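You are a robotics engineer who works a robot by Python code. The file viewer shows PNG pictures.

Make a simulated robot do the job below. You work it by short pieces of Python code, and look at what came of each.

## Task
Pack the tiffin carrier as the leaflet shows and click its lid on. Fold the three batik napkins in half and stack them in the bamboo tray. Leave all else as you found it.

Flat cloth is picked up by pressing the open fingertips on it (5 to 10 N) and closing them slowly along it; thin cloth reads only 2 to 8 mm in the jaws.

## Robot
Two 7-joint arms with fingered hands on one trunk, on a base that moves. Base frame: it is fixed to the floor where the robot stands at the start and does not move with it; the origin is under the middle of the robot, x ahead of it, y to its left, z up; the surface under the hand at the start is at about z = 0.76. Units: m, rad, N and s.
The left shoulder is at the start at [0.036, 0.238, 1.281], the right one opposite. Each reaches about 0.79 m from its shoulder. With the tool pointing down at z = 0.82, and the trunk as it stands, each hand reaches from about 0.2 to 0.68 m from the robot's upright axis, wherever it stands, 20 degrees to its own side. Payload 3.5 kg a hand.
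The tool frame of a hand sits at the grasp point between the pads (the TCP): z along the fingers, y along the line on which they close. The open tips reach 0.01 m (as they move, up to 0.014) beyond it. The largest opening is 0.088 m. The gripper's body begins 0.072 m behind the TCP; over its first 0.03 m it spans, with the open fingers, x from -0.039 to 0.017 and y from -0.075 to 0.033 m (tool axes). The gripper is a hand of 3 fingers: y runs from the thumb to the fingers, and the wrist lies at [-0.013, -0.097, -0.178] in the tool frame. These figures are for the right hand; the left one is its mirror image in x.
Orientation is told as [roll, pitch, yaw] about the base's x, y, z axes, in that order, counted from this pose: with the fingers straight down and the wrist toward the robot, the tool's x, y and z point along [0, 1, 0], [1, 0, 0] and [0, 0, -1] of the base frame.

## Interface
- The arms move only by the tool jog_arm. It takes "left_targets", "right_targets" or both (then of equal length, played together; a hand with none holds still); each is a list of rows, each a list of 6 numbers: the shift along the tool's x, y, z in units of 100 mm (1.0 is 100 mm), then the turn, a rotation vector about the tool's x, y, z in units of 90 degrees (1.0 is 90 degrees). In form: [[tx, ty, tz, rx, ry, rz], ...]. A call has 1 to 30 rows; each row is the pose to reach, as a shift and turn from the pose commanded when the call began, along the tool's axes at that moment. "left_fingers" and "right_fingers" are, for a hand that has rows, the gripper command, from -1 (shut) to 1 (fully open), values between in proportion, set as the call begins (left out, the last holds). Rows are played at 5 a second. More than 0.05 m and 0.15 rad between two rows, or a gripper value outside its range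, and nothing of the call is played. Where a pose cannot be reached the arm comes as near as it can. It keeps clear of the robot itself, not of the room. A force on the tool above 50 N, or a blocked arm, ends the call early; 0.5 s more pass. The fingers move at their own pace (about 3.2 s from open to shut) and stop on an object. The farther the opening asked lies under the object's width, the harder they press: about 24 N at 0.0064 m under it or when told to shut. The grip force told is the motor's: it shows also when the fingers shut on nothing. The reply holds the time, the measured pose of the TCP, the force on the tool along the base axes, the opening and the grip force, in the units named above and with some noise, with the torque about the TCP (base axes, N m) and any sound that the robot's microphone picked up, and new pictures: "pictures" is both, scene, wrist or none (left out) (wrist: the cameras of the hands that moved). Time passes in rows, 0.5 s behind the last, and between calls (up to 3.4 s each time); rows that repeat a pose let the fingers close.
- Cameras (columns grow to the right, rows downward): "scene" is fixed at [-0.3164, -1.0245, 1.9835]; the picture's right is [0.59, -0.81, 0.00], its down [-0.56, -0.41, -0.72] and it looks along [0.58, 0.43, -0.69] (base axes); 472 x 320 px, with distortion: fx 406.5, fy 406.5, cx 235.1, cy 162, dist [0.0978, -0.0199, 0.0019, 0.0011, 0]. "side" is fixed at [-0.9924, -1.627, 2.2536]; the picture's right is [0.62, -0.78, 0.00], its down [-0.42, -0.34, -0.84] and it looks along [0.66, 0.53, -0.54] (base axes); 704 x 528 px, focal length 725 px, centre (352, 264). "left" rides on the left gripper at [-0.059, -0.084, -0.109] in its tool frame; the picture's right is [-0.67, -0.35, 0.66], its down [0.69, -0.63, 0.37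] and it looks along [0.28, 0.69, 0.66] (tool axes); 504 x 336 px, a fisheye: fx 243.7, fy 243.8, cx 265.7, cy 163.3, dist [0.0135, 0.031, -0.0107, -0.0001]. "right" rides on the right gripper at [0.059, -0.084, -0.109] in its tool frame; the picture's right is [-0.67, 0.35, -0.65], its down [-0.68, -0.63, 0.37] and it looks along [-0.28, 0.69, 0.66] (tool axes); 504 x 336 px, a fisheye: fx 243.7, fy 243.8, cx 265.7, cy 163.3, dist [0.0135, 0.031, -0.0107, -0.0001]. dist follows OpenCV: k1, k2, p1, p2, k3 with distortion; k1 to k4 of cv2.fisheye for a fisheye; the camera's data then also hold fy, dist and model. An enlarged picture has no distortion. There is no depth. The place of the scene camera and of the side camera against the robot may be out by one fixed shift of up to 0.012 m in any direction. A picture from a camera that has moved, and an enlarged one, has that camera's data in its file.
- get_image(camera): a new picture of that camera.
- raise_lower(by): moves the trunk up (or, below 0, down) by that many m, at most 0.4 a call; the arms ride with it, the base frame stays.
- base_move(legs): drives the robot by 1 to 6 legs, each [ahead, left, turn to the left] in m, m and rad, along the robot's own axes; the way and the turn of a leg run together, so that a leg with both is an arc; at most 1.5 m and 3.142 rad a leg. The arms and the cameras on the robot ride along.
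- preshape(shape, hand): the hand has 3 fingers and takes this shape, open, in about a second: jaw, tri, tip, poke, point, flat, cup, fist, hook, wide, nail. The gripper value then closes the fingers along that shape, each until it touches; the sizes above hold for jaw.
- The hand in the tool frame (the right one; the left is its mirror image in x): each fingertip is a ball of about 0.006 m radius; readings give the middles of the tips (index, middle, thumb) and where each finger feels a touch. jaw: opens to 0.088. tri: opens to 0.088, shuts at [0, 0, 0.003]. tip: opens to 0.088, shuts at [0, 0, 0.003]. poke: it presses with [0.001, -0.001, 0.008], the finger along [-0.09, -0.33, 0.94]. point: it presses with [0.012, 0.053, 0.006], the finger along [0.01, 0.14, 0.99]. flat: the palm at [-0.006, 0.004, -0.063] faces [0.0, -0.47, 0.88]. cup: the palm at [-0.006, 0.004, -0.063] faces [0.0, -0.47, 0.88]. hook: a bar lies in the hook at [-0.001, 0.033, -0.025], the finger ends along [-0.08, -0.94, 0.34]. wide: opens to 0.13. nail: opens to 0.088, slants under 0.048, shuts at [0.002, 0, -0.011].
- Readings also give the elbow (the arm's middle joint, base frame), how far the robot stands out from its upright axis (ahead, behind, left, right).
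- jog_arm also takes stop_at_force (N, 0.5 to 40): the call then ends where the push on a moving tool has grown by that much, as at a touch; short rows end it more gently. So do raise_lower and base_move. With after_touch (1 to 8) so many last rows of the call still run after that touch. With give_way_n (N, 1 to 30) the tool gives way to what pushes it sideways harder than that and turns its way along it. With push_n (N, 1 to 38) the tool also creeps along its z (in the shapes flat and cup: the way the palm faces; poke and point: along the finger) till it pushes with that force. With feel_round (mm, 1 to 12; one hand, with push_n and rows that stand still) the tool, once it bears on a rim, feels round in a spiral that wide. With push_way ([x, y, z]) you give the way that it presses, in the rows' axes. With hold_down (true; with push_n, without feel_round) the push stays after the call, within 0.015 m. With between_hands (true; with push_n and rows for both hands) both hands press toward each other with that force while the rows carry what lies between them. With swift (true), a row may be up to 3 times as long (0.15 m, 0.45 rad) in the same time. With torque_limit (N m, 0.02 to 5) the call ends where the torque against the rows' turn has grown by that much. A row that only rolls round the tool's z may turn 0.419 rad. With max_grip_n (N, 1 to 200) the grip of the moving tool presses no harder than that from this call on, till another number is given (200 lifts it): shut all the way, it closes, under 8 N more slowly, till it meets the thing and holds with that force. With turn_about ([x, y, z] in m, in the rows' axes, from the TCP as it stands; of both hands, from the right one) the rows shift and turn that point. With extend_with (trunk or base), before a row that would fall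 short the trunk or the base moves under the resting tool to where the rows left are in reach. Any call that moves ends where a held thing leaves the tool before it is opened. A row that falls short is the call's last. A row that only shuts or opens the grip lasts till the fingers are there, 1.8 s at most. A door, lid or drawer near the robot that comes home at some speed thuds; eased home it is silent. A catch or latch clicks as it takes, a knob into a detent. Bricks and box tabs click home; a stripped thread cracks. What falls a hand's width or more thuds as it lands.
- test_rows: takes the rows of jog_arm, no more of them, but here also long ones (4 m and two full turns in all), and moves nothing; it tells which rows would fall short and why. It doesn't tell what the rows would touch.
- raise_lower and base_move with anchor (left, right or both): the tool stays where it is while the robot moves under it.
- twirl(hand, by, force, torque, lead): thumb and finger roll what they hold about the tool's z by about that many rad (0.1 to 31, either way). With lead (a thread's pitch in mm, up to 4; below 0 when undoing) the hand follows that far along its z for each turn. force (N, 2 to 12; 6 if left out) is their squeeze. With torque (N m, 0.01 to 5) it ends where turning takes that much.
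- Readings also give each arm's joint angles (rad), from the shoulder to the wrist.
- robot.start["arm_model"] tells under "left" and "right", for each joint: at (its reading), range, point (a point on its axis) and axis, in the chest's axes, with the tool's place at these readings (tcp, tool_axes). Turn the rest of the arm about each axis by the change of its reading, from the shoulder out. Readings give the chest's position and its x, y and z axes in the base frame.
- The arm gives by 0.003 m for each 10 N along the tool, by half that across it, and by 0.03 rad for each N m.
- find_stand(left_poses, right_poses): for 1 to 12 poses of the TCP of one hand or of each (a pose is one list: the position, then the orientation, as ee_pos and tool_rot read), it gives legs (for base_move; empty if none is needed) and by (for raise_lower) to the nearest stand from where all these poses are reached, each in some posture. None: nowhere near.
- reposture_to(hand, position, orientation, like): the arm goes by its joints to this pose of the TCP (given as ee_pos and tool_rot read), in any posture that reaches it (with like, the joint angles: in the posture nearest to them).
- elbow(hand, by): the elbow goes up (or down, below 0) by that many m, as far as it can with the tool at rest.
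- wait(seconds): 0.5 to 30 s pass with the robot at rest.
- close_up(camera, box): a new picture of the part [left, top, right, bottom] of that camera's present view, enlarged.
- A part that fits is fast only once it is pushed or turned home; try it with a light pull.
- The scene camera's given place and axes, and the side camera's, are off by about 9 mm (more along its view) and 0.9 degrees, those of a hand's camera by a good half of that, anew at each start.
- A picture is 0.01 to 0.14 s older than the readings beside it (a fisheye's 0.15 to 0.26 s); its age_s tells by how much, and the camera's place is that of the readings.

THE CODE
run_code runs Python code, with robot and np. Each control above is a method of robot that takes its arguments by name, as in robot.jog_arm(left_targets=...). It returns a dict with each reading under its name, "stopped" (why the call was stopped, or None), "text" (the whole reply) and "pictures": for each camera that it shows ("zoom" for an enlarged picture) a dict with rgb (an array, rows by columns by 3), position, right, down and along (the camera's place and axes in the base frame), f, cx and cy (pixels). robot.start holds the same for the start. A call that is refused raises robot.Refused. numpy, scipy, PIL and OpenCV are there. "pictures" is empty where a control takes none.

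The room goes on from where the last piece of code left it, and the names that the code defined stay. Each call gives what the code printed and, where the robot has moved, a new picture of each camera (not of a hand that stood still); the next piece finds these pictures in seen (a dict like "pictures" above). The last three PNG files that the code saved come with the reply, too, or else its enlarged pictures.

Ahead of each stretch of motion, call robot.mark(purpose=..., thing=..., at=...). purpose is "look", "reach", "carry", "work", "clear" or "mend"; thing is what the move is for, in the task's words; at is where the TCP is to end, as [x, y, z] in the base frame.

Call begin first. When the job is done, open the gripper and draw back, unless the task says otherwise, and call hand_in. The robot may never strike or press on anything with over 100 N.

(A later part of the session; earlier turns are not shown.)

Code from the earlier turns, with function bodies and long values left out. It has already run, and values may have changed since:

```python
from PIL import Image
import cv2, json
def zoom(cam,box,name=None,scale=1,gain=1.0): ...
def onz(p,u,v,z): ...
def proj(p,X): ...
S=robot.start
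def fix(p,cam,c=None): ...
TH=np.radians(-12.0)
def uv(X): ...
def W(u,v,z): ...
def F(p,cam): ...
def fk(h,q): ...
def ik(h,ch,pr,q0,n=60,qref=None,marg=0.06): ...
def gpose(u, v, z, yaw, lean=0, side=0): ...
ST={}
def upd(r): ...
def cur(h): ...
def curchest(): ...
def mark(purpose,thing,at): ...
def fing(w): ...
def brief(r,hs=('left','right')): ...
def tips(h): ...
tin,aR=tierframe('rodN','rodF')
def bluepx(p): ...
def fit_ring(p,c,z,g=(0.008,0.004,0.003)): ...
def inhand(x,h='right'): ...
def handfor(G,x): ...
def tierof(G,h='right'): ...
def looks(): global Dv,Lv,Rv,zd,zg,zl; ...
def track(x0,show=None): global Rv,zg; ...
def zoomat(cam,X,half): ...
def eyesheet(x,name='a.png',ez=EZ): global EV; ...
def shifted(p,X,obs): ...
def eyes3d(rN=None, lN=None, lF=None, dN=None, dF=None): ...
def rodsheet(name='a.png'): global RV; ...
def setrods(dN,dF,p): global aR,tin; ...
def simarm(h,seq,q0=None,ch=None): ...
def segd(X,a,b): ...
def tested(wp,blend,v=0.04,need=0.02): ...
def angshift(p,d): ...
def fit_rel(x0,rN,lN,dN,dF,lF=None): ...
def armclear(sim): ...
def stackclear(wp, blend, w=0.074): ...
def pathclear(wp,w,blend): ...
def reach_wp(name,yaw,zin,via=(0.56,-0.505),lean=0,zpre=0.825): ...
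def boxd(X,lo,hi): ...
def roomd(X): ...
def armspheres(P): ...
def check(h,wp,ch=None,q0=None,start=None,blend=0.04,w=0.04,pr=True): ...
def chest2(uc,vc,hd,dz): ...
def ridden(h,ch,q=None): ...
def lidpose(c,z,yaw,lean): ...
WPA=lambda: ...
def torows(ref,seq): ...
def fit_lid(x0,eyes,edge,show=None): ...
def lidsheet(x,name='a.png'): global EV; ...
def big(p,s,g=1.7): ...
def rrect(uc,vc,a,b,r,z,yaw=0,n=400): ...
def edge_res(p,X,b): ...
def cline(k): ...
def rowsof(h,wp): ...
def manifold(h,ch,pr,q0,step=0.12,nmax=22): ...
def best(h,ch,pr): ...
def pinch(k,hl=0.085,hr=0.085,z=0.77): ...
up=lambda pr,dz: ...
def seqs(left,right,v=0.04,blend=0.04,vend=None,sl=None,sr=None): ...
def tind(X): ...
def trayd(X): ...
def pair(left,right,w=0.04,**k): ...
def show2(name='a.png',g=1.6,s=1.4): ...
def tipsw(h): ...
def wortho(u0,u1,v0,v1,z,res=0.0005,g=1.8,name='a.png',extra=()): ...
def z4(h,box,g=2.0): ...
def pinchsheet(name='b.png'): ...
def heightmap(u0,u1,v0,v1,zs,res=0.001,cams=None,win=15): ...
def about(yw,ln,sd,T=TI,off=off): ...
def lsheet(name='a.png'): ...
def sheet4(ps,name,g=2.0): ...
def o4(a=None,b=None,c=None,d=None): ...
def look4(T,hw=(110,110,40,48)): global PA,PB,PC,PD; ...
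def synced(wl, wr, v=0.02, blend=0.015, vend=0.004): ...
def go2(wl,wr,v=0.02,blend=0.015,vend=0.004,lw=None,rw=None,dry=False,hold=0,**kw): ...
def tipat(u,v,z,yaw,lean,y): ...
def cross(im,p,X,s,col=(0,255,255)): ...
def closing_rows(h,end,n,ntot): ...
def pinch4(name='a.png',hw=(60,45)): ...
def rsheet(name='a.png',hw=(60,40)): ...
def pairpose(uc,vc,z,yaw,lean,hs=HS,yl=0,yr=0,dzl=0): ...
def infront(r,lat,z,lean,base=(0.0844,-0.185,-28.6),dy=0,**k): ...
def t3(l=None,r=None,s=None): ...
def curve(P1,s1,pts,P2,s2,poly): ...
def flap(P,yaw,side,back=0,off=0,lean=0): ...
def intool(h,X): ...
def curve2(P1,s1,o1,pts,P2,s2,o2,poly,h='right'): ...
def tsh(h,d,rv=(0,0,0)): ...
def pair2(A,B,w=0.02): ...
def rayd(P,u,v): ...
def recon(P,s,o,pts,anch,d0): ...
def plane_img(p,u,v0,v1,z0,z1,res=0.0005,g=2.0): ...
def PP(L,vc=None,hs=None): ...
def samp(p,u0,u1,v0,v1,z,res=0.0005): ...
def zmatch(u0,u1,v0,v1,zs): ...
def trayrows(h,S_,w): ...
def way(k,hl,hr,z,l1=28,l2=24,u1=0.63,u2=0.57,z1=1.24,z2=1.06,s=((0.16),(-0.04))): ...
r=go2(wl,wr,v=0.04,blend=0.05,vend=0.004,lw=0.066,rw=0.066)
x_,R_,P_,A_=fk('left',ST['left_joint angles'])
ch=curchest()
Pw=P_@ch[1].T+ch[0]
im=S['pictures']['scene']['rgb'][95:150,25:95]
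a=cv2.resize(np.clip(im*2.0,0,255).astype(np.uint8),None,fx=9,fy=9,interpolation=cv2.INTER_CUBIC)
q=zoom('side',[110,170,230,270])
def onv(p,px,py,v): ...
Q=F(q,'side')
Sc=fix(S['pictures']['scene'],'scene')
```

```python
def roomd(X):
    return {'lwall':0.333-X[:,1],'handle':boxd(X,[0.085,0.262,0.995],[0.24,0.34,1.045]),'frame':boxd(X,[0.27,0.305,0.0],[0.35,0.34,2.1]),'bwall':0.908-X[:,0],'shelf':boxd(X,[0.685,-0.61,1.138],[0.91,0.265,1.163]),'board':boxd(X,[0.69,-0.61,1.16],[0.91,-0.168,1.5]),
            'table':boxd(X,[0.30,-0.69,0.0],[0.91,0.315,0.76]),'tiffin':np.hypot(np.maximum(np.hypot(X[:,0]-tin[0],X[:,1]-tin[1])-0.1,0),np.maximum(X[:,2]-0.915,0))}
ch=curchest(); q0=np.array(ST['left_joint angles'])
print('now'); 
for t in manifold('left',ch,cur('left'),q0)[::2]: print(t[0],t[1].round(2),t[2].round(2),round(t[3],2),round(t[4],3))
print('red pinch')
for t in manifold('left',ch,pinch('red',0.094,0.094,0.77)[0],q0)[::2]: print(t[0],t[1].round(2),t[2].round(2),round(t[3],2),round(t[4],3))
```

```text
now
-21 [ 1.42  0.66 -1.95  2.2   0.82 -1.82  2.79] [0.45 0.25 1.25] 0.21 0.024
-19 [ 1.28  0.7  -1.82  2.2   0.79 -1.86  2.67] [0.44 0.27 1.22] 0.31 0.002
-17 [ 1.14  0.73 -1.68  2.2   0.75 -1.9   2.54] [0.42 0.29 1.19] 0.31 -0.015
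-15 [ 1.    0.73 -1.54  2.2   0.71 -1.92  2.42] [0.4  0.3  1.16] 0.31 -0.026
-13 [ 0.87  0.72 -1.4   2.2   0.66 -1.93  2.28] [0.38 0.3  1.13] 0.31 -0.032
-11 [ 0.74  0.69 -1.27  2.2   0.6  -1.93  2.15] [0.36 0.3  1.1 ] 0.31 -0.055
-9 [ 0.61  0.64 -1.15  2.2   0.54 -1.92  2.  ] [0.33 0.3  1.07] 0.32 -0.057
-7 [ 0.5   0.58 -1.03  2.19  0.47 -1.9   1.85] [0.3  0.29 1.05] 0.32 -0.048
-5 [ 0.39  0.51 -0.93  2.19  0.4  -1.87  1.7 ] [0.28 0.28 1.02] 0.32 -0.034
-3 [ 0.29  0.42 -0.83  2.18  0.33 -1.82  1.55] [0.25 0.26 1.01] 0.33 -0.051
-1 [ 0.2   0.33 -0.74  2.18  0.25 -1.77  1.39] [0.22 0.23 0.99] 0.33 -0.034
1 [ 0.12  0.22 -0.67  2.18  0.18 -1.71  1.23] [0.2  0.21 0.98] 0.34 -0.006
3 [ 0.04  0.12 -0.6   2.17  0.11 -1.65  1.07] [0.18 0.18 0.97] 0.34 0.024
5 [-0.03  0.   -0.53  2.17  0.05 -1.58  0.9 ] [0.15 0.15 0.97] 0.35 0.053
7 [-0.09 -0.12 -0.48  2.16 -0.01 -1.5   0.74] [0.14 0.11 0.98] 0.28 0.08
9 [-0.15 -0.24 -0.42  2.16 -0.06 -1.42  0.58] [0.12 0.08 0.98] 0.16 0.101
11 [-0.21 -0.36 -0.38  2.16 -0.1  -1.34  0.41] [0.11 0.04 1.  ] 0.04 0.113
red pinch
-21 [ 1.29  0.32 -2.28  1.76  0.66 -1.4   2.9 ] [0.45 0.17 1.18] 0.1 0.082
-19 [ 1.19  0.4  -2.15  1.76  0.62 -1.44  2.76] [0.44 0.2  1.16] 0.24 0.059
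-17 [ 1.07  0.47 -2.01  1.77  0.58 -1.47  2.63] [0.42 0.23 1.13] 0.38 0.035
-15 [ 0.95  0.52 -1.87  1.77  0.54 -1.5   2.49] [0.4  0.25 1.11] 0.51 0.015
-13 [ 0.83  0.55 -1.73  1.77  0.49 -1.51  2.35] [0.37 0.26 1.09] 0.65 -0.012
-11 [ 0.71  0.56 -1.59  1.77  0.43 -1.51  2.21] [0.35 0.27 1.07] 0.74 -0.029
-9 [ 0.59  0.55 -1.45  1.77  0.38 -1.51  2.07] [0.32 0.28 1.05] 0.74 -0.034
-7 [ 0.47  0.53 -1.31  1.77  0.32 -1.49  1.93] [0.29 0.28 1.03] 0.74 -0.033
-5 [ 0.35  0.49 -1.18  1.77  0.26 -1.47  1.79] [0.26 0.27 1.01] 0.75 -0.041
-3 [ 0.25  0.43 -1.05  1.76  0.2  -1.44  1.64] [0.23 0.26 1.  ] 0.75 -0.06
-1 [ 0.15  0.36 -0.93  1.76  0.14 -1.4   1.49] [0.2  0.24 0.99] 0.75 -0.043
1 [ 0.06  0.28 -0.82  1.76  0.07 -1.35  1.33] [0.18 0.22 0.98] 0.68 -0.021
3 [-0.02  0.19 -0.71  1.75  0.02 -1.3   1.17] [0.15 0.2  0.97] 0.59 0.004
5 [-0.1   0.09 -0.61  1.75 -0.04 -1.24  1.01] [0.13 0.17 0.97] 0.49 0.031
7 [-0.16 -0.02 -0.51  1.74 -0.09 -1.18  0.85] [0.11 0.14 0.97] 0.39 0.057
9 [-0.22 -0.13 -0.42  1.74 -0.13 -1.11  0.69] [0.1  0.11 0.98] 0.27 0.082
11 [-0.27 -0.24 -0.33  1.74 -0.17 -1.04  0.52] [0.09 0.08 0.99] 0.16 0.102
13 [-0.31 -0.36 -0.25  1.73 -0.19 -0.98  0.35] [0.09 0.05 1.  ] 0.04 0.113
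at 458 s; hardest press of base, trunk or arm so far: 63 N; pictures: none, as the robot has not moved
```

```python
def Apath(vl,vr,u0=0.465):
    L=[(u0,0.77,1,0),(u0+0.01,0.90,8,0),(0.56,1.08,24,0.2),(0.63,1.27,34,0.55),(0.72,1.31,38,1),(0.862,1.29,40,1),(0.80,1.225,30,1),(0.765,1.20,22,1),(0.72,1.25,16,1)]
    sh=0.057-(vl+vr)/2
    return [gpose(u,vl+sh*f,z,0,ln) for u,z,ln,f in L],[gpose(u,vr+sh*f,z,0,ln) for u,z,ln,f in L]
wl,wr=Apath(-0.002,-0.19)
qL=np.array(ST['left_joint angles']); qR=np.array(ST['right_joint angles'])
Mn=manifold('left',curchest(),cur('left'),qL)
for vc in (-0.077,-0.10,-0.12):
    CH=chest2(0.116,vc,0,0); print('=== vc',vc)
    for t in Mn:
        if t[0] in (0,4,7):
            s0=ridden('left',CH,t[1]); print(t[0],end=' ')
            q=check('left',[up(wl[0],0.06),wl[0]],ch=CH,q0=t[1],start=s0,w=0.0)[0]; print('    ',end='')
            check('left',wl[1:],ch=CH,q0=q,start=wl[0],w=0.0)
    q=check('right',[up(wr[0],0.06),wr[0]],ch=CH,q0=qR,start=ridden('right',CH,qR),w=0.0)[0]
    check('right',wr[1:],ch=CH,q0=q,start=wr[0],w=0.0)
```

```text
=== vc -0.077
0 left arm {'lwall': 0.041, 'handle': -0.027, 'frame': 0.046} hand {'table': 0.0} err 0.0001 margin 0.35(j4) |q6|min 1.37 q [ 0.13  0.29 -0.86  1.71  0.09 -1.37  1.41] elbow [0.18 0.23 0.98]
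    left arm {'lwall': 0.036, 'handle': -0.028, 'frame': 0.025} hand {'bwall': 0.049, 'shelf': 0.035, 'table': 0.008} err 0.0001 margin 0.21(j4) |q6|min 1.18 q [ 1.05  0.32  0.1   1.64  0.93 -2.15  0.92] elbow [0.42 0.21 1.16]
4 left arm {'handle': 0.02} hand {'table': 0.0} err 0.0001 margin 0.36(j4) |q6|min 1.26 q [-0.03  0.12 -0.66  1.7  -0.03 -1.26  1.12] elbow [0.14 0.18 0.97]
    left arm {'handle': 0.02, 'frame': 0.065} hand {'bwall': 0.049, 'shelf': 0.035, 'table': 0.008} err 0.0001 margin 0.22(j4) |q6|min 1.21 q [ 1.1   0.09  0.34  1.65  0.68 -2.17  0.68] elbow [0.42 0.14 1.15]
7 left arm {'handle': 0.056} hand {'table': 0.0} err 0.0001 margin 0.29(j2) |q6|min 1.17 q [-0.13 -0.04 -0.51  1.7  -0.12 -1.17  0.88] elbow [0.11 0.14 0.97]
    left arm {'handle': 0.057} hand {'bwall': 0.049, 'shelf': 0.035, 'table': 0.008} err 0.0001 margin 0.08(j2) |q6|min 1.18 q [ 1.15 -0.04  0.49  1.65  0.5  -2.14  0.51] elbow [0.42 0.11 1.16]
right arm {} hand {'table': 0.0} err 0.0001 margin 0.32(j4) |q6|min 1.43 q [ 0.74  0.65 -1.63  1.79  0.4  -1.43  2.23] elbow [ 0.34 -0.45  1.09]
right arm {'board': 0.059} hand {'bwall': 0.049, 'shelf': 0.035, 'table': 0.008} err 0.0001 margin 0.22(j4) |q6|min 1.06 q [ 1.63  0.37 -0.98  1.27  1.22 -1.77  1.68] elbow [ 0.45 -0.3   1.31]
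=== vc -0.1
0 left arm {'lwall': 0.047, 'handle': -0.023, 'frame': 0.062} hand {'table': 0.0} err 0.0001 margin 0.35(j4) |q6|min 1.34 q [ 0.1   0.35 -0.84  1.75  0.11 -1.34  1.38] elbow [0.18 0.22 0.98]
    left arm {'lwall': 0.04, 'handle': -0.025, 'frame': 0.03} hand {'bwall': 0.049, 'shelf': 0.035, 'table': 0.008} err 0.0001 margin 0.18(j4) |q6|min 1.16 q [ 1.03  0.4   0.09  1.64  1.   -2.12  0.92] elbow [0.42 0.21 1.16]
4 left arm {'handle': 0.027} hand {'table': 0.0} err 0.0001 margin 0.35(j4) |q6|min 1.24 q [-0.05  0.17 -0.62  1.74  0.   -1.24  1.08] elbow [0.13 0.18 0.97]
    left arm {'handle': 0.028, 'frame': 0.074} hand {'bwall': 0.049, 'shelf': 0.035, 'table': 0.008} err 0.0001 margin 0.19(j4) |q6|min 1.20 q [ 1.08  0.16  0.33  1.64  0.76 -2.18  0.69] elbow [0.42 0.14 1.15]
7 left arm {'handle': 0.069} hand {'table': 0.0} err 0.0001 margin 0.29(j2) |q6|min 1.15 q [-0.14  0.   -0.47  1.73 -0.06 -1.15  0.83] elbow [0.11 0.13 0.97]
    left arm {'handle': 0.069} hand {'bwall': 0.049, 'shelf': 0.035, 'table': 0.008} err 0.0001 margin 0.15(j2) |q6|min 1.17 q [ 1.14  0.02  0.49  1.65  0.58 -2.16  0.52] elbow [0.42 0.1  1.16]
right arm {} hand {'table': 0.0} err 0.0001 margin 0.32(j4) |q6|min 1.47 q [ 0.75  0.58 -1.62  1.75  0.43 -1.47  2.24] elbow [ 0.34 -0.46  1.08]
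right arm {'board': 0.062} hand {'bwall': 0.049, 'shelf': 0.035, 'table': 0.008} err 0.0001 margin 0.26(j4) |q6|min 0.99 q [ 1.64  0.29 -0.95  1.18  1.18 -1.78  1.66] elbow [ 0.45 -0.29  1.31]
=== vc -0.12
0 left arm {'lwall': 0.051, 'handle': -0.019, 'frame': 0.07} hand {'table': 0.0} err 0.0001 margin 0.34(j4) |q6|min 1.30 q [ 0.08  0.4  -0.81  1.77  0.13 -1.3   1.36] elbow [0.17 0.22 0.99]
    left arm {'lwall': 0.041, 'handle': -0.021, 'frame': 0.027} hand {'bwall': 0.049, 'shelf': 0.035, 'table': 0.008} err 0.0001 margin 0.16(j4) |q6|min 1.14 q [ 1.01  0.48  0.07  1.63  1.06 -2.08  0.91] elbow [0.41 0.21 1.16]
4 left arm {'handle': 0.034} hand {'table': 0.0} err 0.0001 margin 0.35(j4) |q6|min 1.22 q [-0.07  0.2  -0.59  1.77  0.04 -1.22  1.04] elbow [0.13 0.17 0.97]
    left arm {'handle': 0.034} hand {'bwall': 0.049, 'shelf': 0.035, 'table': 0.008} err 0.0001 margin 0.17(j4) |q6|min 1.19 q [ 1.06  0.23  0.32  1.63  0.83 -2.17  0.7 ] elbow [0.42 0.14 1.15]
7 left arm {} hand {'table': 0.0} err 0.0 margin 0.29(j2) |q6|min 1.14 q [-0.16  0.04 -0.44  1.76 -0.02 -1.14  0.79] elbow [0.1  0.12 0.97]
    left arm {} hand {'bwall': 0.049, 'shelf': 0.035, 'table': 0.008} err 0.0001 margin 0.17(j4) |q6|min 1.16 q [ 1.12  0.09  0.48  1.64  0.66 -2.17  0.53] elbow [0.43 0.1  1.16]
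right arm {} hand {'table': 0.0} err 0.0001 margin 0.32(j4) |q6|min 1.50 q [ 0.76  0.52 -1.62  1.72  0.45 -1.5   2.25] elbow [ 0.34 -0.46  1.07]
right arm {'board': 0.068} hand {'bwall': 0.049, 'shelf': 0.035, 'table': 0.008} err 0.0022 margin 0.16(j4) |q6|min 0.84 q [ 1.66  0.22 -0.93  1.1   1.15 -1.77  1.64] elbow [ 0.45 -0.29  1.31]
at 458 s; hardest press of base, trunk or arm so far: 63 N; pictures: none, as the robot has not moved
```

```python
qlike=[t for t in Mn if t[0]==6][0][1]
ch=curchest()
for s in np.linspace(0,1,6):
    qq=qL*(1-s)+qlike*s; x_,R_,P_,A_=fk('left',qq); Pw=P_@ch[1].T+ch[0]; sp=armspheres(Pw)
    print(round(s,1),uv(Pw[3]).round(3),round(float((roomd(sp[:,:3])['handle']-sp[:,3]).min()),3),uv(ch[0]+ch[1]@x_).round(3))
mark('mend','red batik napkin',cur('left')[0])
r=upd(robot.reposture_to(hand='left',position=ST['left_ee_pos'],orientation=ST['left_tool_rot'],like=[float(a) for a in qlike])); brief(r); print(ST['stands out'])
```

```text
0.0 [0.209 0.223 0.984] -0.022 [0.512 0.004 0.945]
0.2 [0.196 0.205 0.979] -0.003 [ 0.513 -0.001  0.946]
0.4 [0.183 0.186 0.975] 0.016 [ 0.513 -0.004  0.947]
0.6 [0.17  0.168 0.973] 0.035 [ 0.514 -0.004  0.947]
0.8 [0.157 0.149 0.972] 0.051 [ 0.514 -0.002  0.946]
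1.0 [0.145 0.13  0.974] 0.066 [0.514 0.002 0.943]
t 459.5 stopped: None
  left [0.5148 0.002  0.943 ] yaw,lean,side [-0.8 12.9 -0.1] F [-0.5  0.5 -0.6] T [-0.05 -0.11 -0.04] open 0.0652 grip 0.2 elbow [0.15 0.14 0.97] q [-0.01 -0.02 -0.52  2.14  0.05 -1.57  0.89]
  right [ 0.5103 -0.1789  0.9354] yaw,lean,side [-1.  12.7  0.3] F [2.  0.1 1. ] T [-0.16  0.42 -0.06] open 0.0661 grip 0.1 elbow [ 0.37 -0.47  1.13] q [ 0.86  0.76 -1.42  2.2   0.64 -1.89  2.29]
  > the left forearm leant on something, up to 36 N
  > hardest press of base, trunk or arm so far: 63 N
  > stops so far: 1
[0.45, 0.26, 0.3, 0.46]
at 460 s; hardest press of base, trunk or arm so far: 63 N; pictures: scene, side
```

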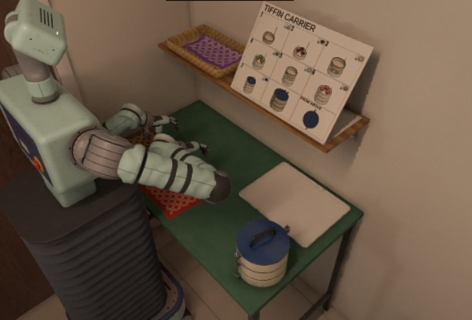

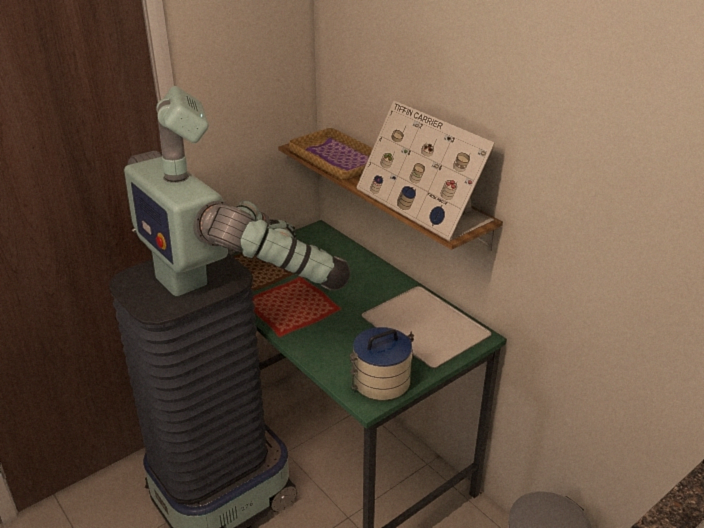

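```python
RL=(0.4665,-0.002); RR=(0.4635,-0.194)
wl=[gpose(RL[0]+0.012,RL[1],0.84,-1,5),gpose(*RL,0.80,-1,1),gpose(*RL,0.7745,-1,0.8)]
wr=[gpose(RR[0]+0.012,RR[1],0.84,-1,5),gpose(*RR,0.80,-1,1),gpose(*RR,0.7745,-1,0.8)]
cl=check('left',wl,w=0.066); cr=check('right',wr,w=0.066); A,B=go2(wl,wr,v=0.025,vend=0.002,dry=True)
assert min(cl[1].values())>0.025
mark('reach','red batik napkin',wl[-1][0])
r=go2(wl,wr,v=0.025,vend=0.002); print(ST['stands out'])
wortho(0.38,0.56,-0.25,0.05,0.7605,0.00045,g=1.8)
print(tipsw('left').round(4),tipsw('right').round(4))
```

```text
left arm {'handle': 0.033} hand {'table': 0.005} err 0.0001 margin 0.38(j2) |q6|min 1.24 q [-0.09  0.07 -0.6   1.74 -0.05 -1.24  1.  ] elbow [0.13 0.17 0.97]
right arm {} hand {'table': 0.005} err 0.0001 margin 0.33(j4) |q6|min 1.47 q [ 0.74  0.66 -1.63  1.82  0.41 -1.47  2.26] elbow [ 0.34 -0.46  1.09]
14 rows; span 0.182 0.192
every row is in reach
t 463.2 stopped: None
  left [ 0.4665 -0.0026  0.7746] yaw,lean,side [-1.4  1.   0.2] F [0.  1.2 0.4] T [-0.19  0.09 -0.12] open 0.0652 grip 0.0 elbow [0.16 0.21 0.98] q [ 0.02  0.23 -0.75  1.75  0.04 -1.33  1.24]
  right [ 0.463  -0.1924  0.7748] yaw,lean,side [-1.   1.1  0. ] F [1.3 0.3 1.1] T [-0.    0.25 -0.01] open 0.0661 grip 0.1 elbow [ 0.34 -0.46  1.08] q [ 0.72  0.65 -1.62  1.83  0.41 -1.49  2.26]
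  > left joints allow a turn about the tool's z of: [1.396, -0.524]
  > right joints allow a turn about the tool's z of: [1.396, -5.934]
  > hardest press of base, trunk or arm so far: 63 N
  > stops so far: 1
[0.41, 0.26, 0.36, 0.44]
[[ 0.5036 -0.0084  0.7714]
 [ 0.5055  0.0062  0.7721]
 [ 0.4259 -0.0012  0.7727]] [[ 0.5012 -0.1882  0.7733]
 [ 0.4999 -0.2029  0.7729]
 [ 0.4229 -0.1917  0.7703]]
at 463 s; hardest press of base, trunk or arm so far: 63 N; pictures: scene, right, left, side, a.png
```

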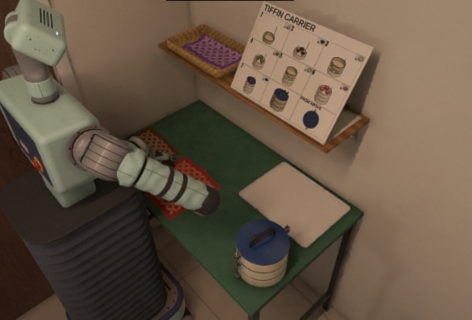

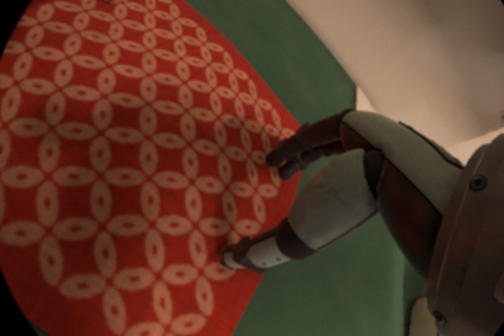

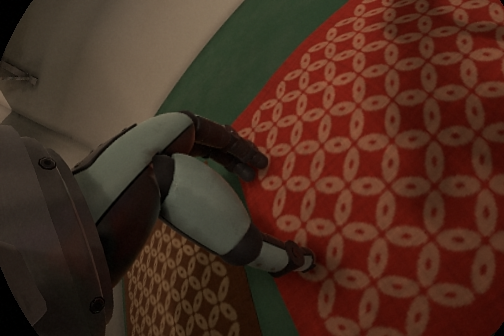

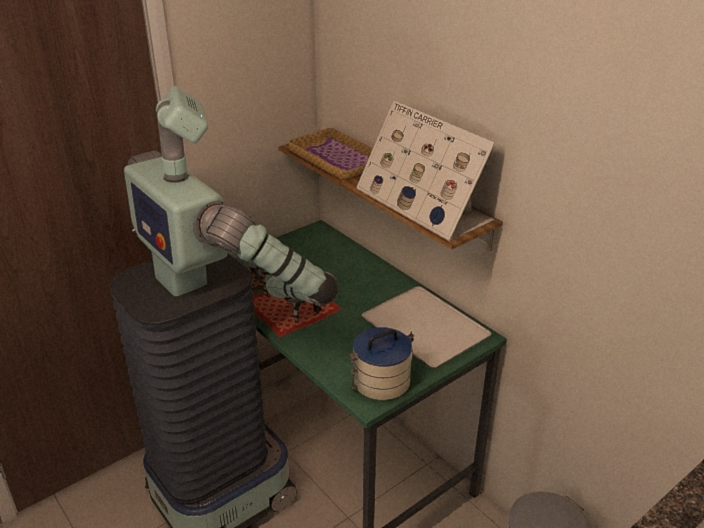

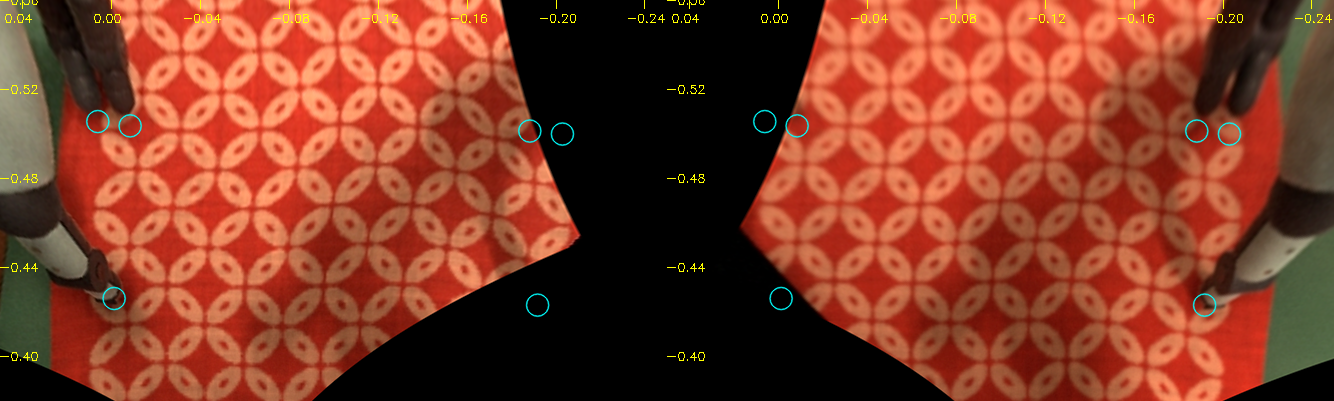

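```python
qL=np.array(ST['left_joint angles']); qR=np.array(ST['right_joint angles'])
def Apath(vl,vr,u0=0.465,far=0.858):
    L=[(u0,0.77,1,0),(u0+0.01,0.90,8,0),(0.56,1.08,24,0.05),(0.63,1.27,34,0.45),(0.72,1.31,38,1),(far,1.29,42,1),(0.80,1.225,30,1),(0.765,1.20,22,1),(0.72,1.25,16,1)]
    sh=0.055-(vl+vr)/2
    return [gpose(u,vl+sh*f,z,0,ln) for u,z,ln,f in L],[gpose(u,vr+sh*f,z,0,ln) for u,z,ln,f in L]
wl,wr=Apath(-0.002,-0.193)
for vc in (-0.115,-0.125,-0.135):
    CH=chest2(0.116,vc,0,0); print('=== vc',vc)
    q=qL.copy()
    for s in np.linspace(0,1,8): q,ep,er,P=ik('left',chest2(0.116,-0.077+(vc+0.077)*s,0,0),cur('left'),q,20,marg=0.01)
    Mn=manifold('left',CH,cur('left'),q)
    for t in Mn:
        if t[0] in (0,2,4,5):
            print(t[0],t[2].round(3),'lat %.3f'%(t[2][1]-vc),end=' '); check('left',wl[1:],ch=CH,q0=t[1],start=wl[0],w=0.0)
    q=qR.copy()
    for s in np.linspace(0,1,8): q,ep,er,P=ik('right',chest2(0.116,-0.077+(vc+0.077)*s,0,0),cur('right'),q,20,marg=0.01)
    check('right',wr[1:],ch=CH,q0=q,start=wr[0],w=0.0)
```

```text
=== vc -0.115
0 [0.153 0.202 0.981] lat 0.317 left arm {'lwall': 0.071, 'handle': 0.002, 'frame': 0.061} hand {'shelf': 0.035, 'table': 0.007} err 0.0001 margin 0.19(j4) |q6|min 1.16 q [ 1.04  0.31  0.23  1.64  0.91 -2.16  0.79] elbow [0.42 0.17 1.15]
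2 [0.131 0.175 0.975] lat 0.290 left arm {'handle': 0.031} hand {'shelf': 0.035, 'table': 0.007} err 0.0001 margin 0.20(j4) |q6|min 1.18 q [ 1.07  0.19  0.35  1.64  0.79 -2.17  0.68] elbow [0.42 0.14 1.15]
4 [0.113 0.145 0.972] lat 0.260 left arm {'handle': 0.061} hand {'shelf': 0.035, 'table': 0.007} err 0.0001 margin 0.20(j4) |q6|min 1.19 q [ 1.11  0.09  0.46  1.64  0.67 -2.17  0.56] elbow [0.43 0.11 1.16]
5 [0.105 0.129 0.972] lat 0.244 left arm {'handle': 0.076} hand {'shelf': 0.035, 'table': 0.007} err 0.0001 margin 0.15(j2) |q6|min 1.17 q [ 1.13  0.05  0.51  1.64  0.61 -2.16  0.5 ] elbow [0.43 0.1  1.16]
right arm {'board': 0.063} hand {'shelf': 0.035, 'table': 0.007} err 0.0001 margin 0.25(j4) |q6|min 0.99 q [ 1.65  0.25 -0.95  1.14  1.17 -1.77  1.65] elbow [ 0.45 -0.3   1.31]
=== vc -0.125
0 [0.152 0.2   0.983] lat 0.325 left arm {'lwall': 0.073, 'handle': 0.003, 'frame': 0.061} hand {'shelf': 0.035, 'table': 0.007} err 0.0001 margin 0.18(j4) |q6|min 1.15 q [ 1.03  0.35  0.22  1.63  0.95 -2.14  0.8 ] elbow [0.42 0.17 1.16]
2 [0.13  0.172 0.976] lat 0.297 left arm {'handle': 0.033} hand {'shelf': 0.035, 'table': 0.007} err 0.0001 margin 0.18(j4) |q6|min 1.17 q [ 1.06  0.23  0.34  1.63  0.83 -2.17  0.68] elbow [0.42 0.14 1.15]
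4 [0.112 0.142 0.973] lat 0.267 left arm {'handle': 0.063} hand {'shelf': 0.035, 'table': 0.007} err 0.0001 margin 0.19(j4) |q6|min 1.19 q [ 1.1   0.13  0.45  1.63  0.71 -2.17  0.57] elbow [0.43 0.11 1.16]
5 [0.104 0.126 0.972] lat 0.251 left arm {'handle': 0.079} hand {'shelf': 0.035, 'table': 0.007} err 0.0001 margin 0.19(j2) |q6|min 1.16 q [ 1.12  0.09  0.5   1.64  0.65 -2.17  0.52] elbow [0.43 0.1  1.16]
right arm {'board': 0.065} hand {'shelf': 0.035, 'table': 0.007} err 0.0002 margin 0.27(j4) |q6|min 0.93 q [ 1.66  0.21 -0.93  1.09  1.14 -1.77  1.64] elbow [ 0.45 -0.3   1.31]
=== vc -0.135
0 [0.15  0.197 0.985] lat 0.332 left arm {'lwall': 0.075, 'handle': 0.005, 'frame': 0.059} hand {'shelf': 0.035, 'table': 0.007} err 0.0001 margin 0.17(j4) |q6|min 1.14 q [ 1.02  0.39  0.2   1.62  0.98 -2.12  0.8 ] elbow [0.42 0.18 1.16]
2 [0.128 0.17  0.977] lat 0.305 left arm {'handle': 0.035} hand {'shelf': 0.035, 'table': 0.007} err 0.0001 margin 0.17(j4) |q6|min 1.16 q [ 1.05  0.27  0.33  1.63  0.87 -2.16  0.69] elbow [0.42 0.14 1.15]
4 [0.11  0.14  0.973] lat 0.275 left arm {'handle': 0.066} hand {'shelf': 0.035, 'table': 0.007} err 0.0001 margin 0.17(j4) |q6|min 1.18 q [ 1.09  0.17  0.44  1.63  0.75 -2.17  0.58] elbow [0.43 0.11 1.16]
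5 [0.103 0.123 0.973] lat 0.258 left arm {} hand {'shelf': 0.035, 'table': 0.007} err 0.0001 margin 0.17(j4) |q6|min 1.16 q [ 1.11  0.13  0.49  1.63  0.69 -2.17  0.53] elbow [0.43 0.1  1.16]
right arm {'board': 0.069} hand {'shelf': 0.035, 'table': 0.007} err 1.1192 margin 0.01(j1) |q6|min 0.34 q [ 2.96 -0.39  2.56  1.11  2.85 -1.69  1.23] elbow [ 0.21 -0.12  1.48]
at 463 s; hardest press of base, trunk or arm so far: 63 N; pictures: none, as the robot has not moved
```

```python
mark('mend','red batik napkin',cur('left')[0])
r=upd(robot.base_move(legs=[[0,-0.045,0]],anchor='both')); brief(r)
x,y,t=ST['robot x, y, heading']; print(uv(np.array([x,y,0])),np.degrees(t-TH),ST['stands out'])
def elb(h='left'):
    ch=curchest(); P=fk(h,ST[h+'_joint angles'])[2]@ch[1].T+ch[0]; sp=armspheres(P)
    print(h,'elbow',uv(P[3]).round(3),{k:round(float((d-sp[:,3]).min()),3) for k,d in roomd(sp[:,:3]).items() if (d-sp[:,3]).min()<0.09})
elb()
r=upd(robot.elbow(hand='left',by=-0.02)); brief(r); elb(); print(ST['stands out'])
```

```text
t 465.0 stopped: None
  left [ 0.4662 -0.0011  0.775 ] yaw,lean,side [-1.3  1.   0.1] F [-0.7  1.2 -0.6] T [-0.16 -0.14 -0.14] open 0.0652 grip 0.1 elbow [0.15 0.2  0.98] q [-0.    0.35 -0.71  1.82  0.11 -1.28  1.21]
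  right [ 0.4632 -0.1908  0.7749] yaw,lean,side [-1.  1.  0.] F [ 1.1 -0.3  0.1] T [-0.12  0.17 -0.02] open 0.0661 grip 0.0 elbow [ 0.34 -0.46  1.07] q [ 0.73  0.52 -1.59  1.76  0.47 -1.57  2.26]
  > hardest press of base, trunk or arm so far: 63 N
  > stops so far: 1
[ 0.1192 -0.1236  0.    ] -0.20400103628653346 [0.41, 0.26, 0.4, 0.4]
left elbow [0.152 0.205 0.983] {'lwall': 0.066, 'handle': -0.004}
t 465.8 stopped: None
  left [ 0.4663 -0.0016  0.775 ] yaw,lean,side [-1.3  0.9  0.2] F [-0.2  0.9 -0.6] T [-0.13 -0.08 -0.13] open 0.0652 grip 0.0 elbow [0.14 0.18 0.98] q [-0.06  0.28 -0.63  1.82  0.09 -1.25  1.09]
  right [ 0.463  -0.1913  0.7746] yaw,lean,side [-1.  1.  0.] F [1.7 0.7 0. ] T [-0.2   0.18 -0.09] open 0.0661 grip 0.1 elbow [ 0.34 -0.46  1.07] q [ 0.73  0.52 -1.59  1.76  0.47 -1.57  2.26]
  > hardest press of base, trunk or arm so far: 63 N
  > stops so far: 1
left elbow [0.135 0.185 0.978] {'lwall': 0.086, 'handle': 0.017}
[0.41, 0.26, 0.38, 0.4]
at 466 s; hardest press of base, trunk or arm so far: 63 N; pictures: scene, side
```

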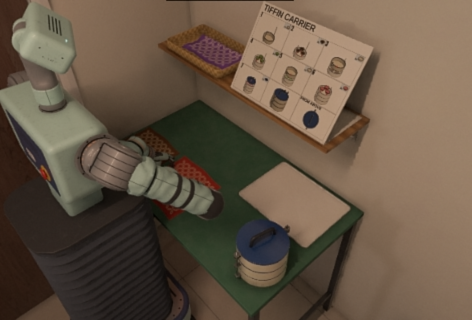

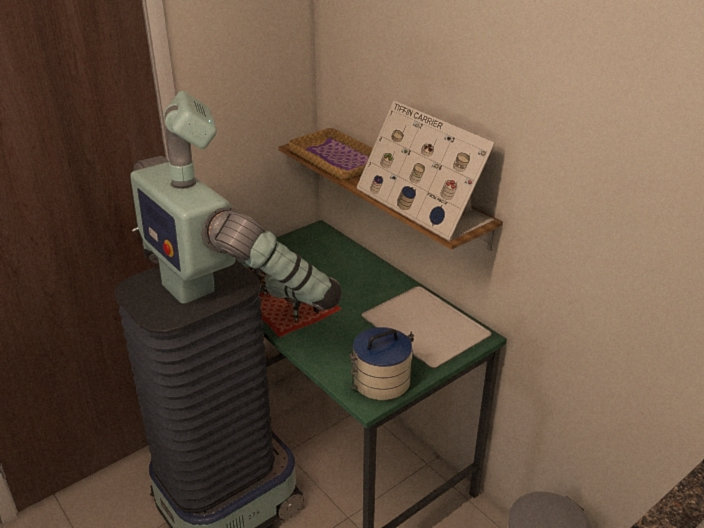

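```python
el,er=gpose(0.4665,-0.002,0.7712,-1,0.8),gpose(0.4635,-0.193,0.7712,-1,0.8)
mark('work','red batik napkin',el[0])
r=upd(robot.jog_arm(left_targets=torows(cur('left'),closing_rows('left',el,2,7)),right_targets=torows(cur('right'),closing_rows('right',er,2,7)),push_n=8)); brief(r); elb()
print(ST.get('left_touch'),ST.get('right_touch')); print(tipsw('left').round(4),tipsw('right').round(4))
```

```text
t 467.7 stopped: None
  left [ 0.4651 -0.0019  0.7694] yaw,lean,side [-1.3  0.6  0.1] F [-2.9  0.5  7.9] T [-0.19  0.19 -0.14] open 0.0603 grip 3.5 elbow [0.14 0.18 0.98] q [-0.05  0.27 -0.64  1.79  0.08 -1.23  1.09]
  right [ 0.4633 -0.1924  0.7692] yaw,lean,side [-1.   0.7  0.1] F [1.8 0.5 7.3] T [0.04 0.45 0.02] open 0.0661 grip 0.1 elbow [ 0.34 -0.46  1.07] q [ 0.73  0.51 -1.6   1.73  0.46 -1.54  2.25]
  > left_mean force: [0.13, 0.9, 9.43]
  > right_mean force: [1.4, 0.11, 8.48]
  > left joints allow a turn about the tool's z of: [1.396, -0.524]
  > right joints allow a turn about the tool's z of: [1.222, -4.712]
  > hardest press of base, trunk or arm so far: 63 N
  > stops so far: 1
left elbow [0.135 0.184 0.977] {'lwall': 0.087, 'handle': 0.018}
[None, None, [-0.0031, -0.0414, 0.009]] [None, [-0.0069, -0.0009, 0.0106], None]
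[[ 0.4978 -0.0076  0.7656]
 [ 0.5013  0.0058  0.7663]
 [ 0.4262 -0.0009  0.7673]] [[ 0.5015 -0.1881  0.7675]
 [ 0.5032 -0.2031  0.7666]
 [ 0.4231 -0.1908  0.7651]]
at 468 s; hardest press of base, trunk or arm so far: 63 N; pictures: scene, right, left, side
```

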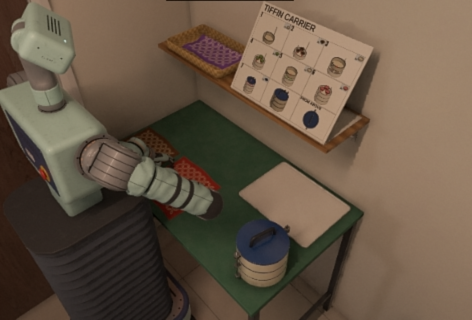

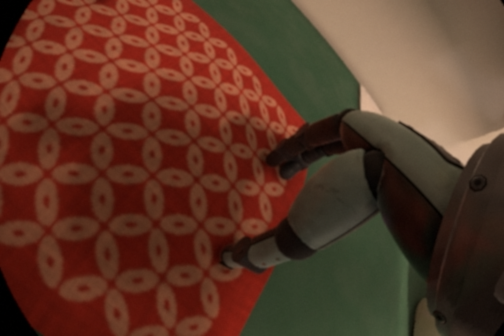

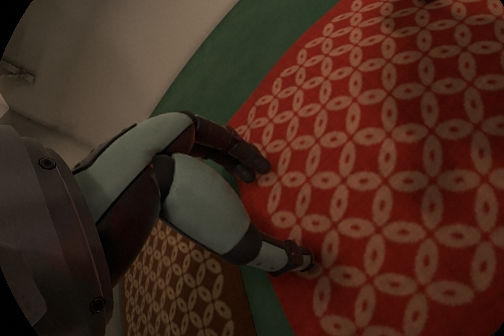

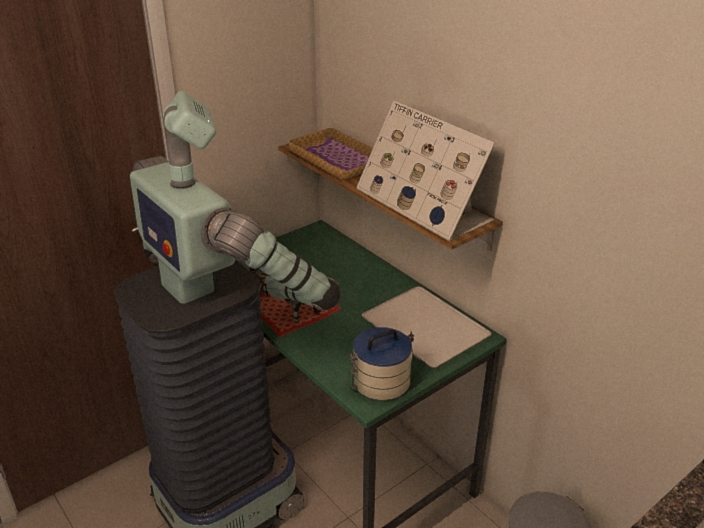

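```python
def deeper(d,n,ntot,**kw):
    rows=[[0,0,d*min(1,(i+1)/n)*10,0,0,0] for i in range(ntot)]
    r=upd(robot.jog_arm(left_targets=rows,right_targets=rows,**kw)); brief(r); return r
r=deeper(0.001,5,6,left_fingers=fing(0.034),right_fingers=fing(0.034),max_grip_n=12)
print(tipsw('left').round(4),tipsw('right').round(4))
wortho(0.38,0.60,-0.25,0.05,0.7605,0.00045,g=1.8)
```

```text
t 470.1 stopped: None
  left [ 0.4663 -0.0027  0.7695] yaw,lean,side [-0.9  0.6  0. ] F [-1.3  1.  11. ] T [-0.22  0.22 -0.12] open 0.0237 grip 0.8 elbow [0.14 0.18 0.98] q [-0.05  0.27 -0.63  1.79  0.08 -1.23  1.09]
  right [ 0.4639 -0.1926  0.7688] yaw,lean,side [-1.   1.1  0.1] F [ 2.2 -0.4  7.7] T [0.07 0.17 0.04] open 0.0203 grip 0.2 elbow [ 0.34 -0.46  1.07] q [ 0.72  0.51 -1.6   1.73  0.45 -1.54  2.26]
  > left_touch: [-, -, [-0.0028, -0.0199, 0.0103]]
  > right_touch: [-, -, [0.0035, -0.0161, 0.0087]]
  > left joints allow a turn about the tool's z of: [1.222, -0.524]
  > right joints allow a turn about the tool's z of: [1.222, -4.712]
  > hardest press of base, trunk or arm so far: 63 N
  > stops so far: 1
[[ 0.4808 -0.0078  0.7659]
 [ 0.4811  0.0062  0.7664]
 [ 0.4478 -0.0022  0.768 ]] [[ 0.4765 -0.1881  0.7658]
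 [ 0.4787 -0.2025  0.7664]
 [ 0.4498 -0.1914  0.7678]]
at 470 s; hardest press of base, trunk or arm so far: 63 N; pictures: scene, right, left, side, a.png
```

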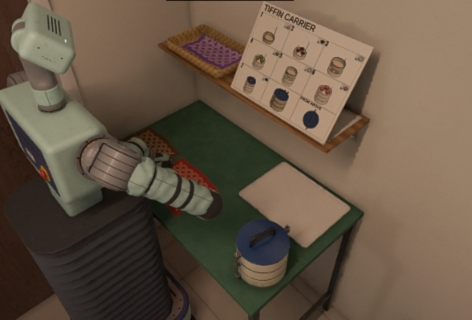

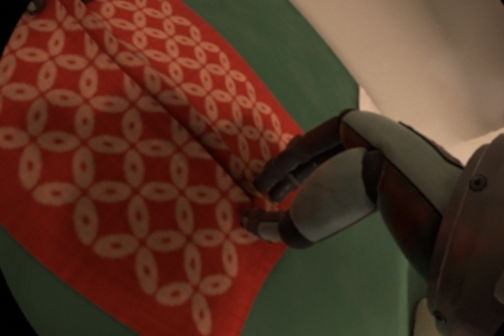

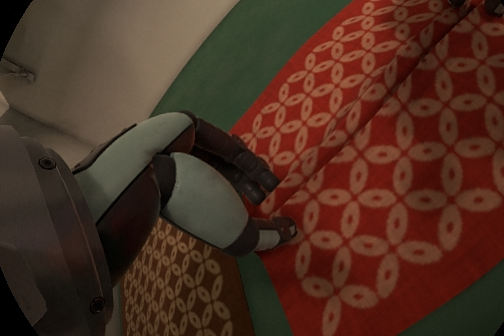

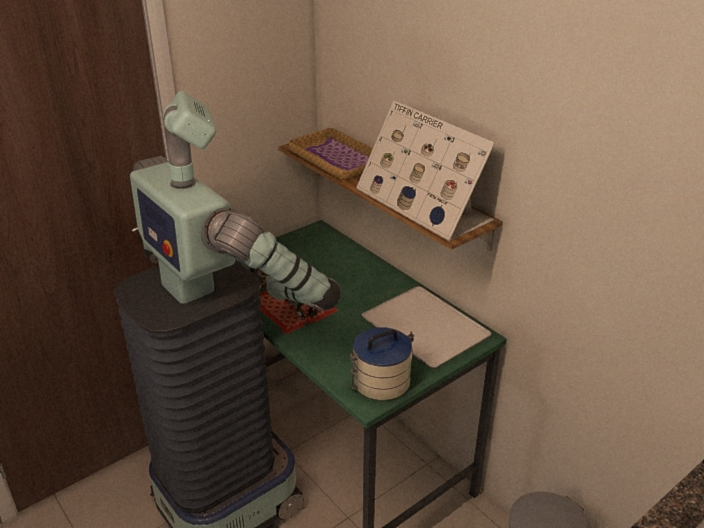

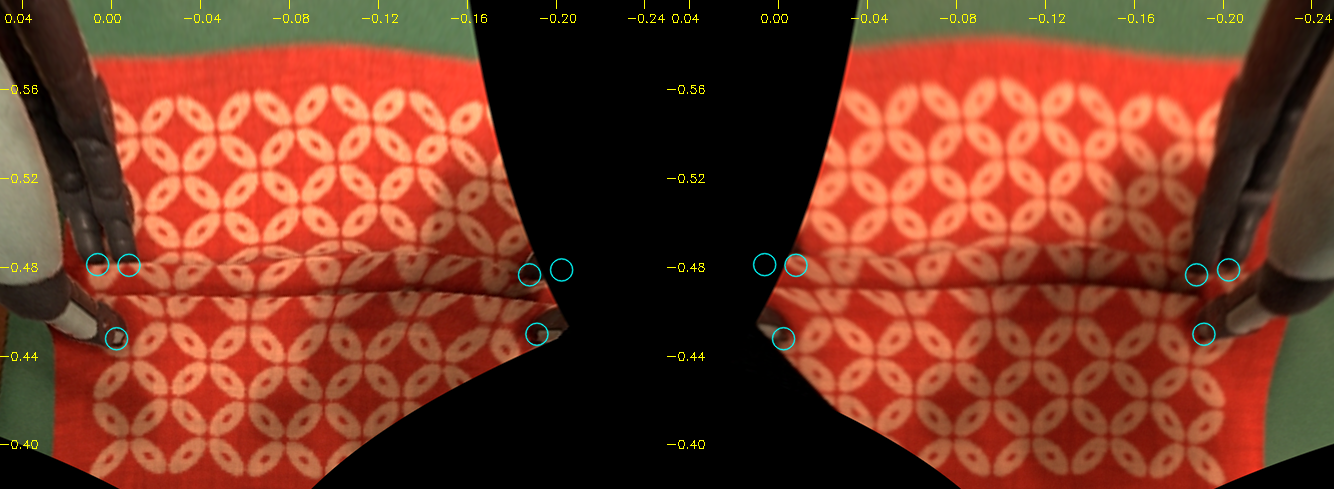

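```python
r=deeper(0.0006,3,7,left_fingers=-1,right_fingers=-1,max_grip_n=12)
print(tipsw('left').round(4),tipsw('right').round(4))
wortho(0.35,0.60,-0.25,0.05,0.7605,0.00045,g=1.8)
a=F(zoom('left',[220,150,340,270]),'left'); b=F(zoom('right',[190,150,310,270]),'right')
Image.fromarray(np.hstack([big(a,1.4,2.6),big(b,1.4,2.6)])).save('b.png')
```

```text
t 472.2 stopped: None
  left [ 0.4658 -0.003   0.7691] yaw,lean,side [-0.9  1.   0. ] F [-2.2 -0.8 10.1] T [-0.01 -0.11 -0.06] open 0.0078 grip 11.7 elbow [0.14 0.18 0.98] q [-0.05  0.27 -0.64  1.79  0.07 -1.23  1.1 ]
  right [ 0.4629 -0.1927  0.7686] yaw,lean,side [-0.9  1.1  0.1] F [1.  1.3 9.8] T [-0.08  0.14 -0.01] open 0.0078 grip 12.4 elbow [ 0.34 -0.46  1.07] q [ 0.72  0.51 -1.6   1.73  0.44 -1.54  2.26]
  > left_mean force: [-2.65, -0.05, 9.59]
  > right_mean force: [0.43, 0.8, 7.98]
  > left joints allow a turn about the tool's z of: [1.222, -0.524]
  > right joints allow a turn about the tool's z of: [1.222, -4.887]
  > hardest press of base, trunk or arm so far: 63 N
  > stops so far: 1
[[ 0.4695 -0.0083  0.7678]
 [ 0.4733  0.0071  0.7675]
 [ 0.4584 -0.0032  0.7683]] [[ 0.4681 -0.1878  0.7664]
 [ 0.47   -0.2007  0.7669]
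 [ 0.4561 -0.1914  0.7677]]
at 472 s; hardest press of base, trunk or arm so far: 63 N; pictures: scene, right, left, side, a.png, b.png
```

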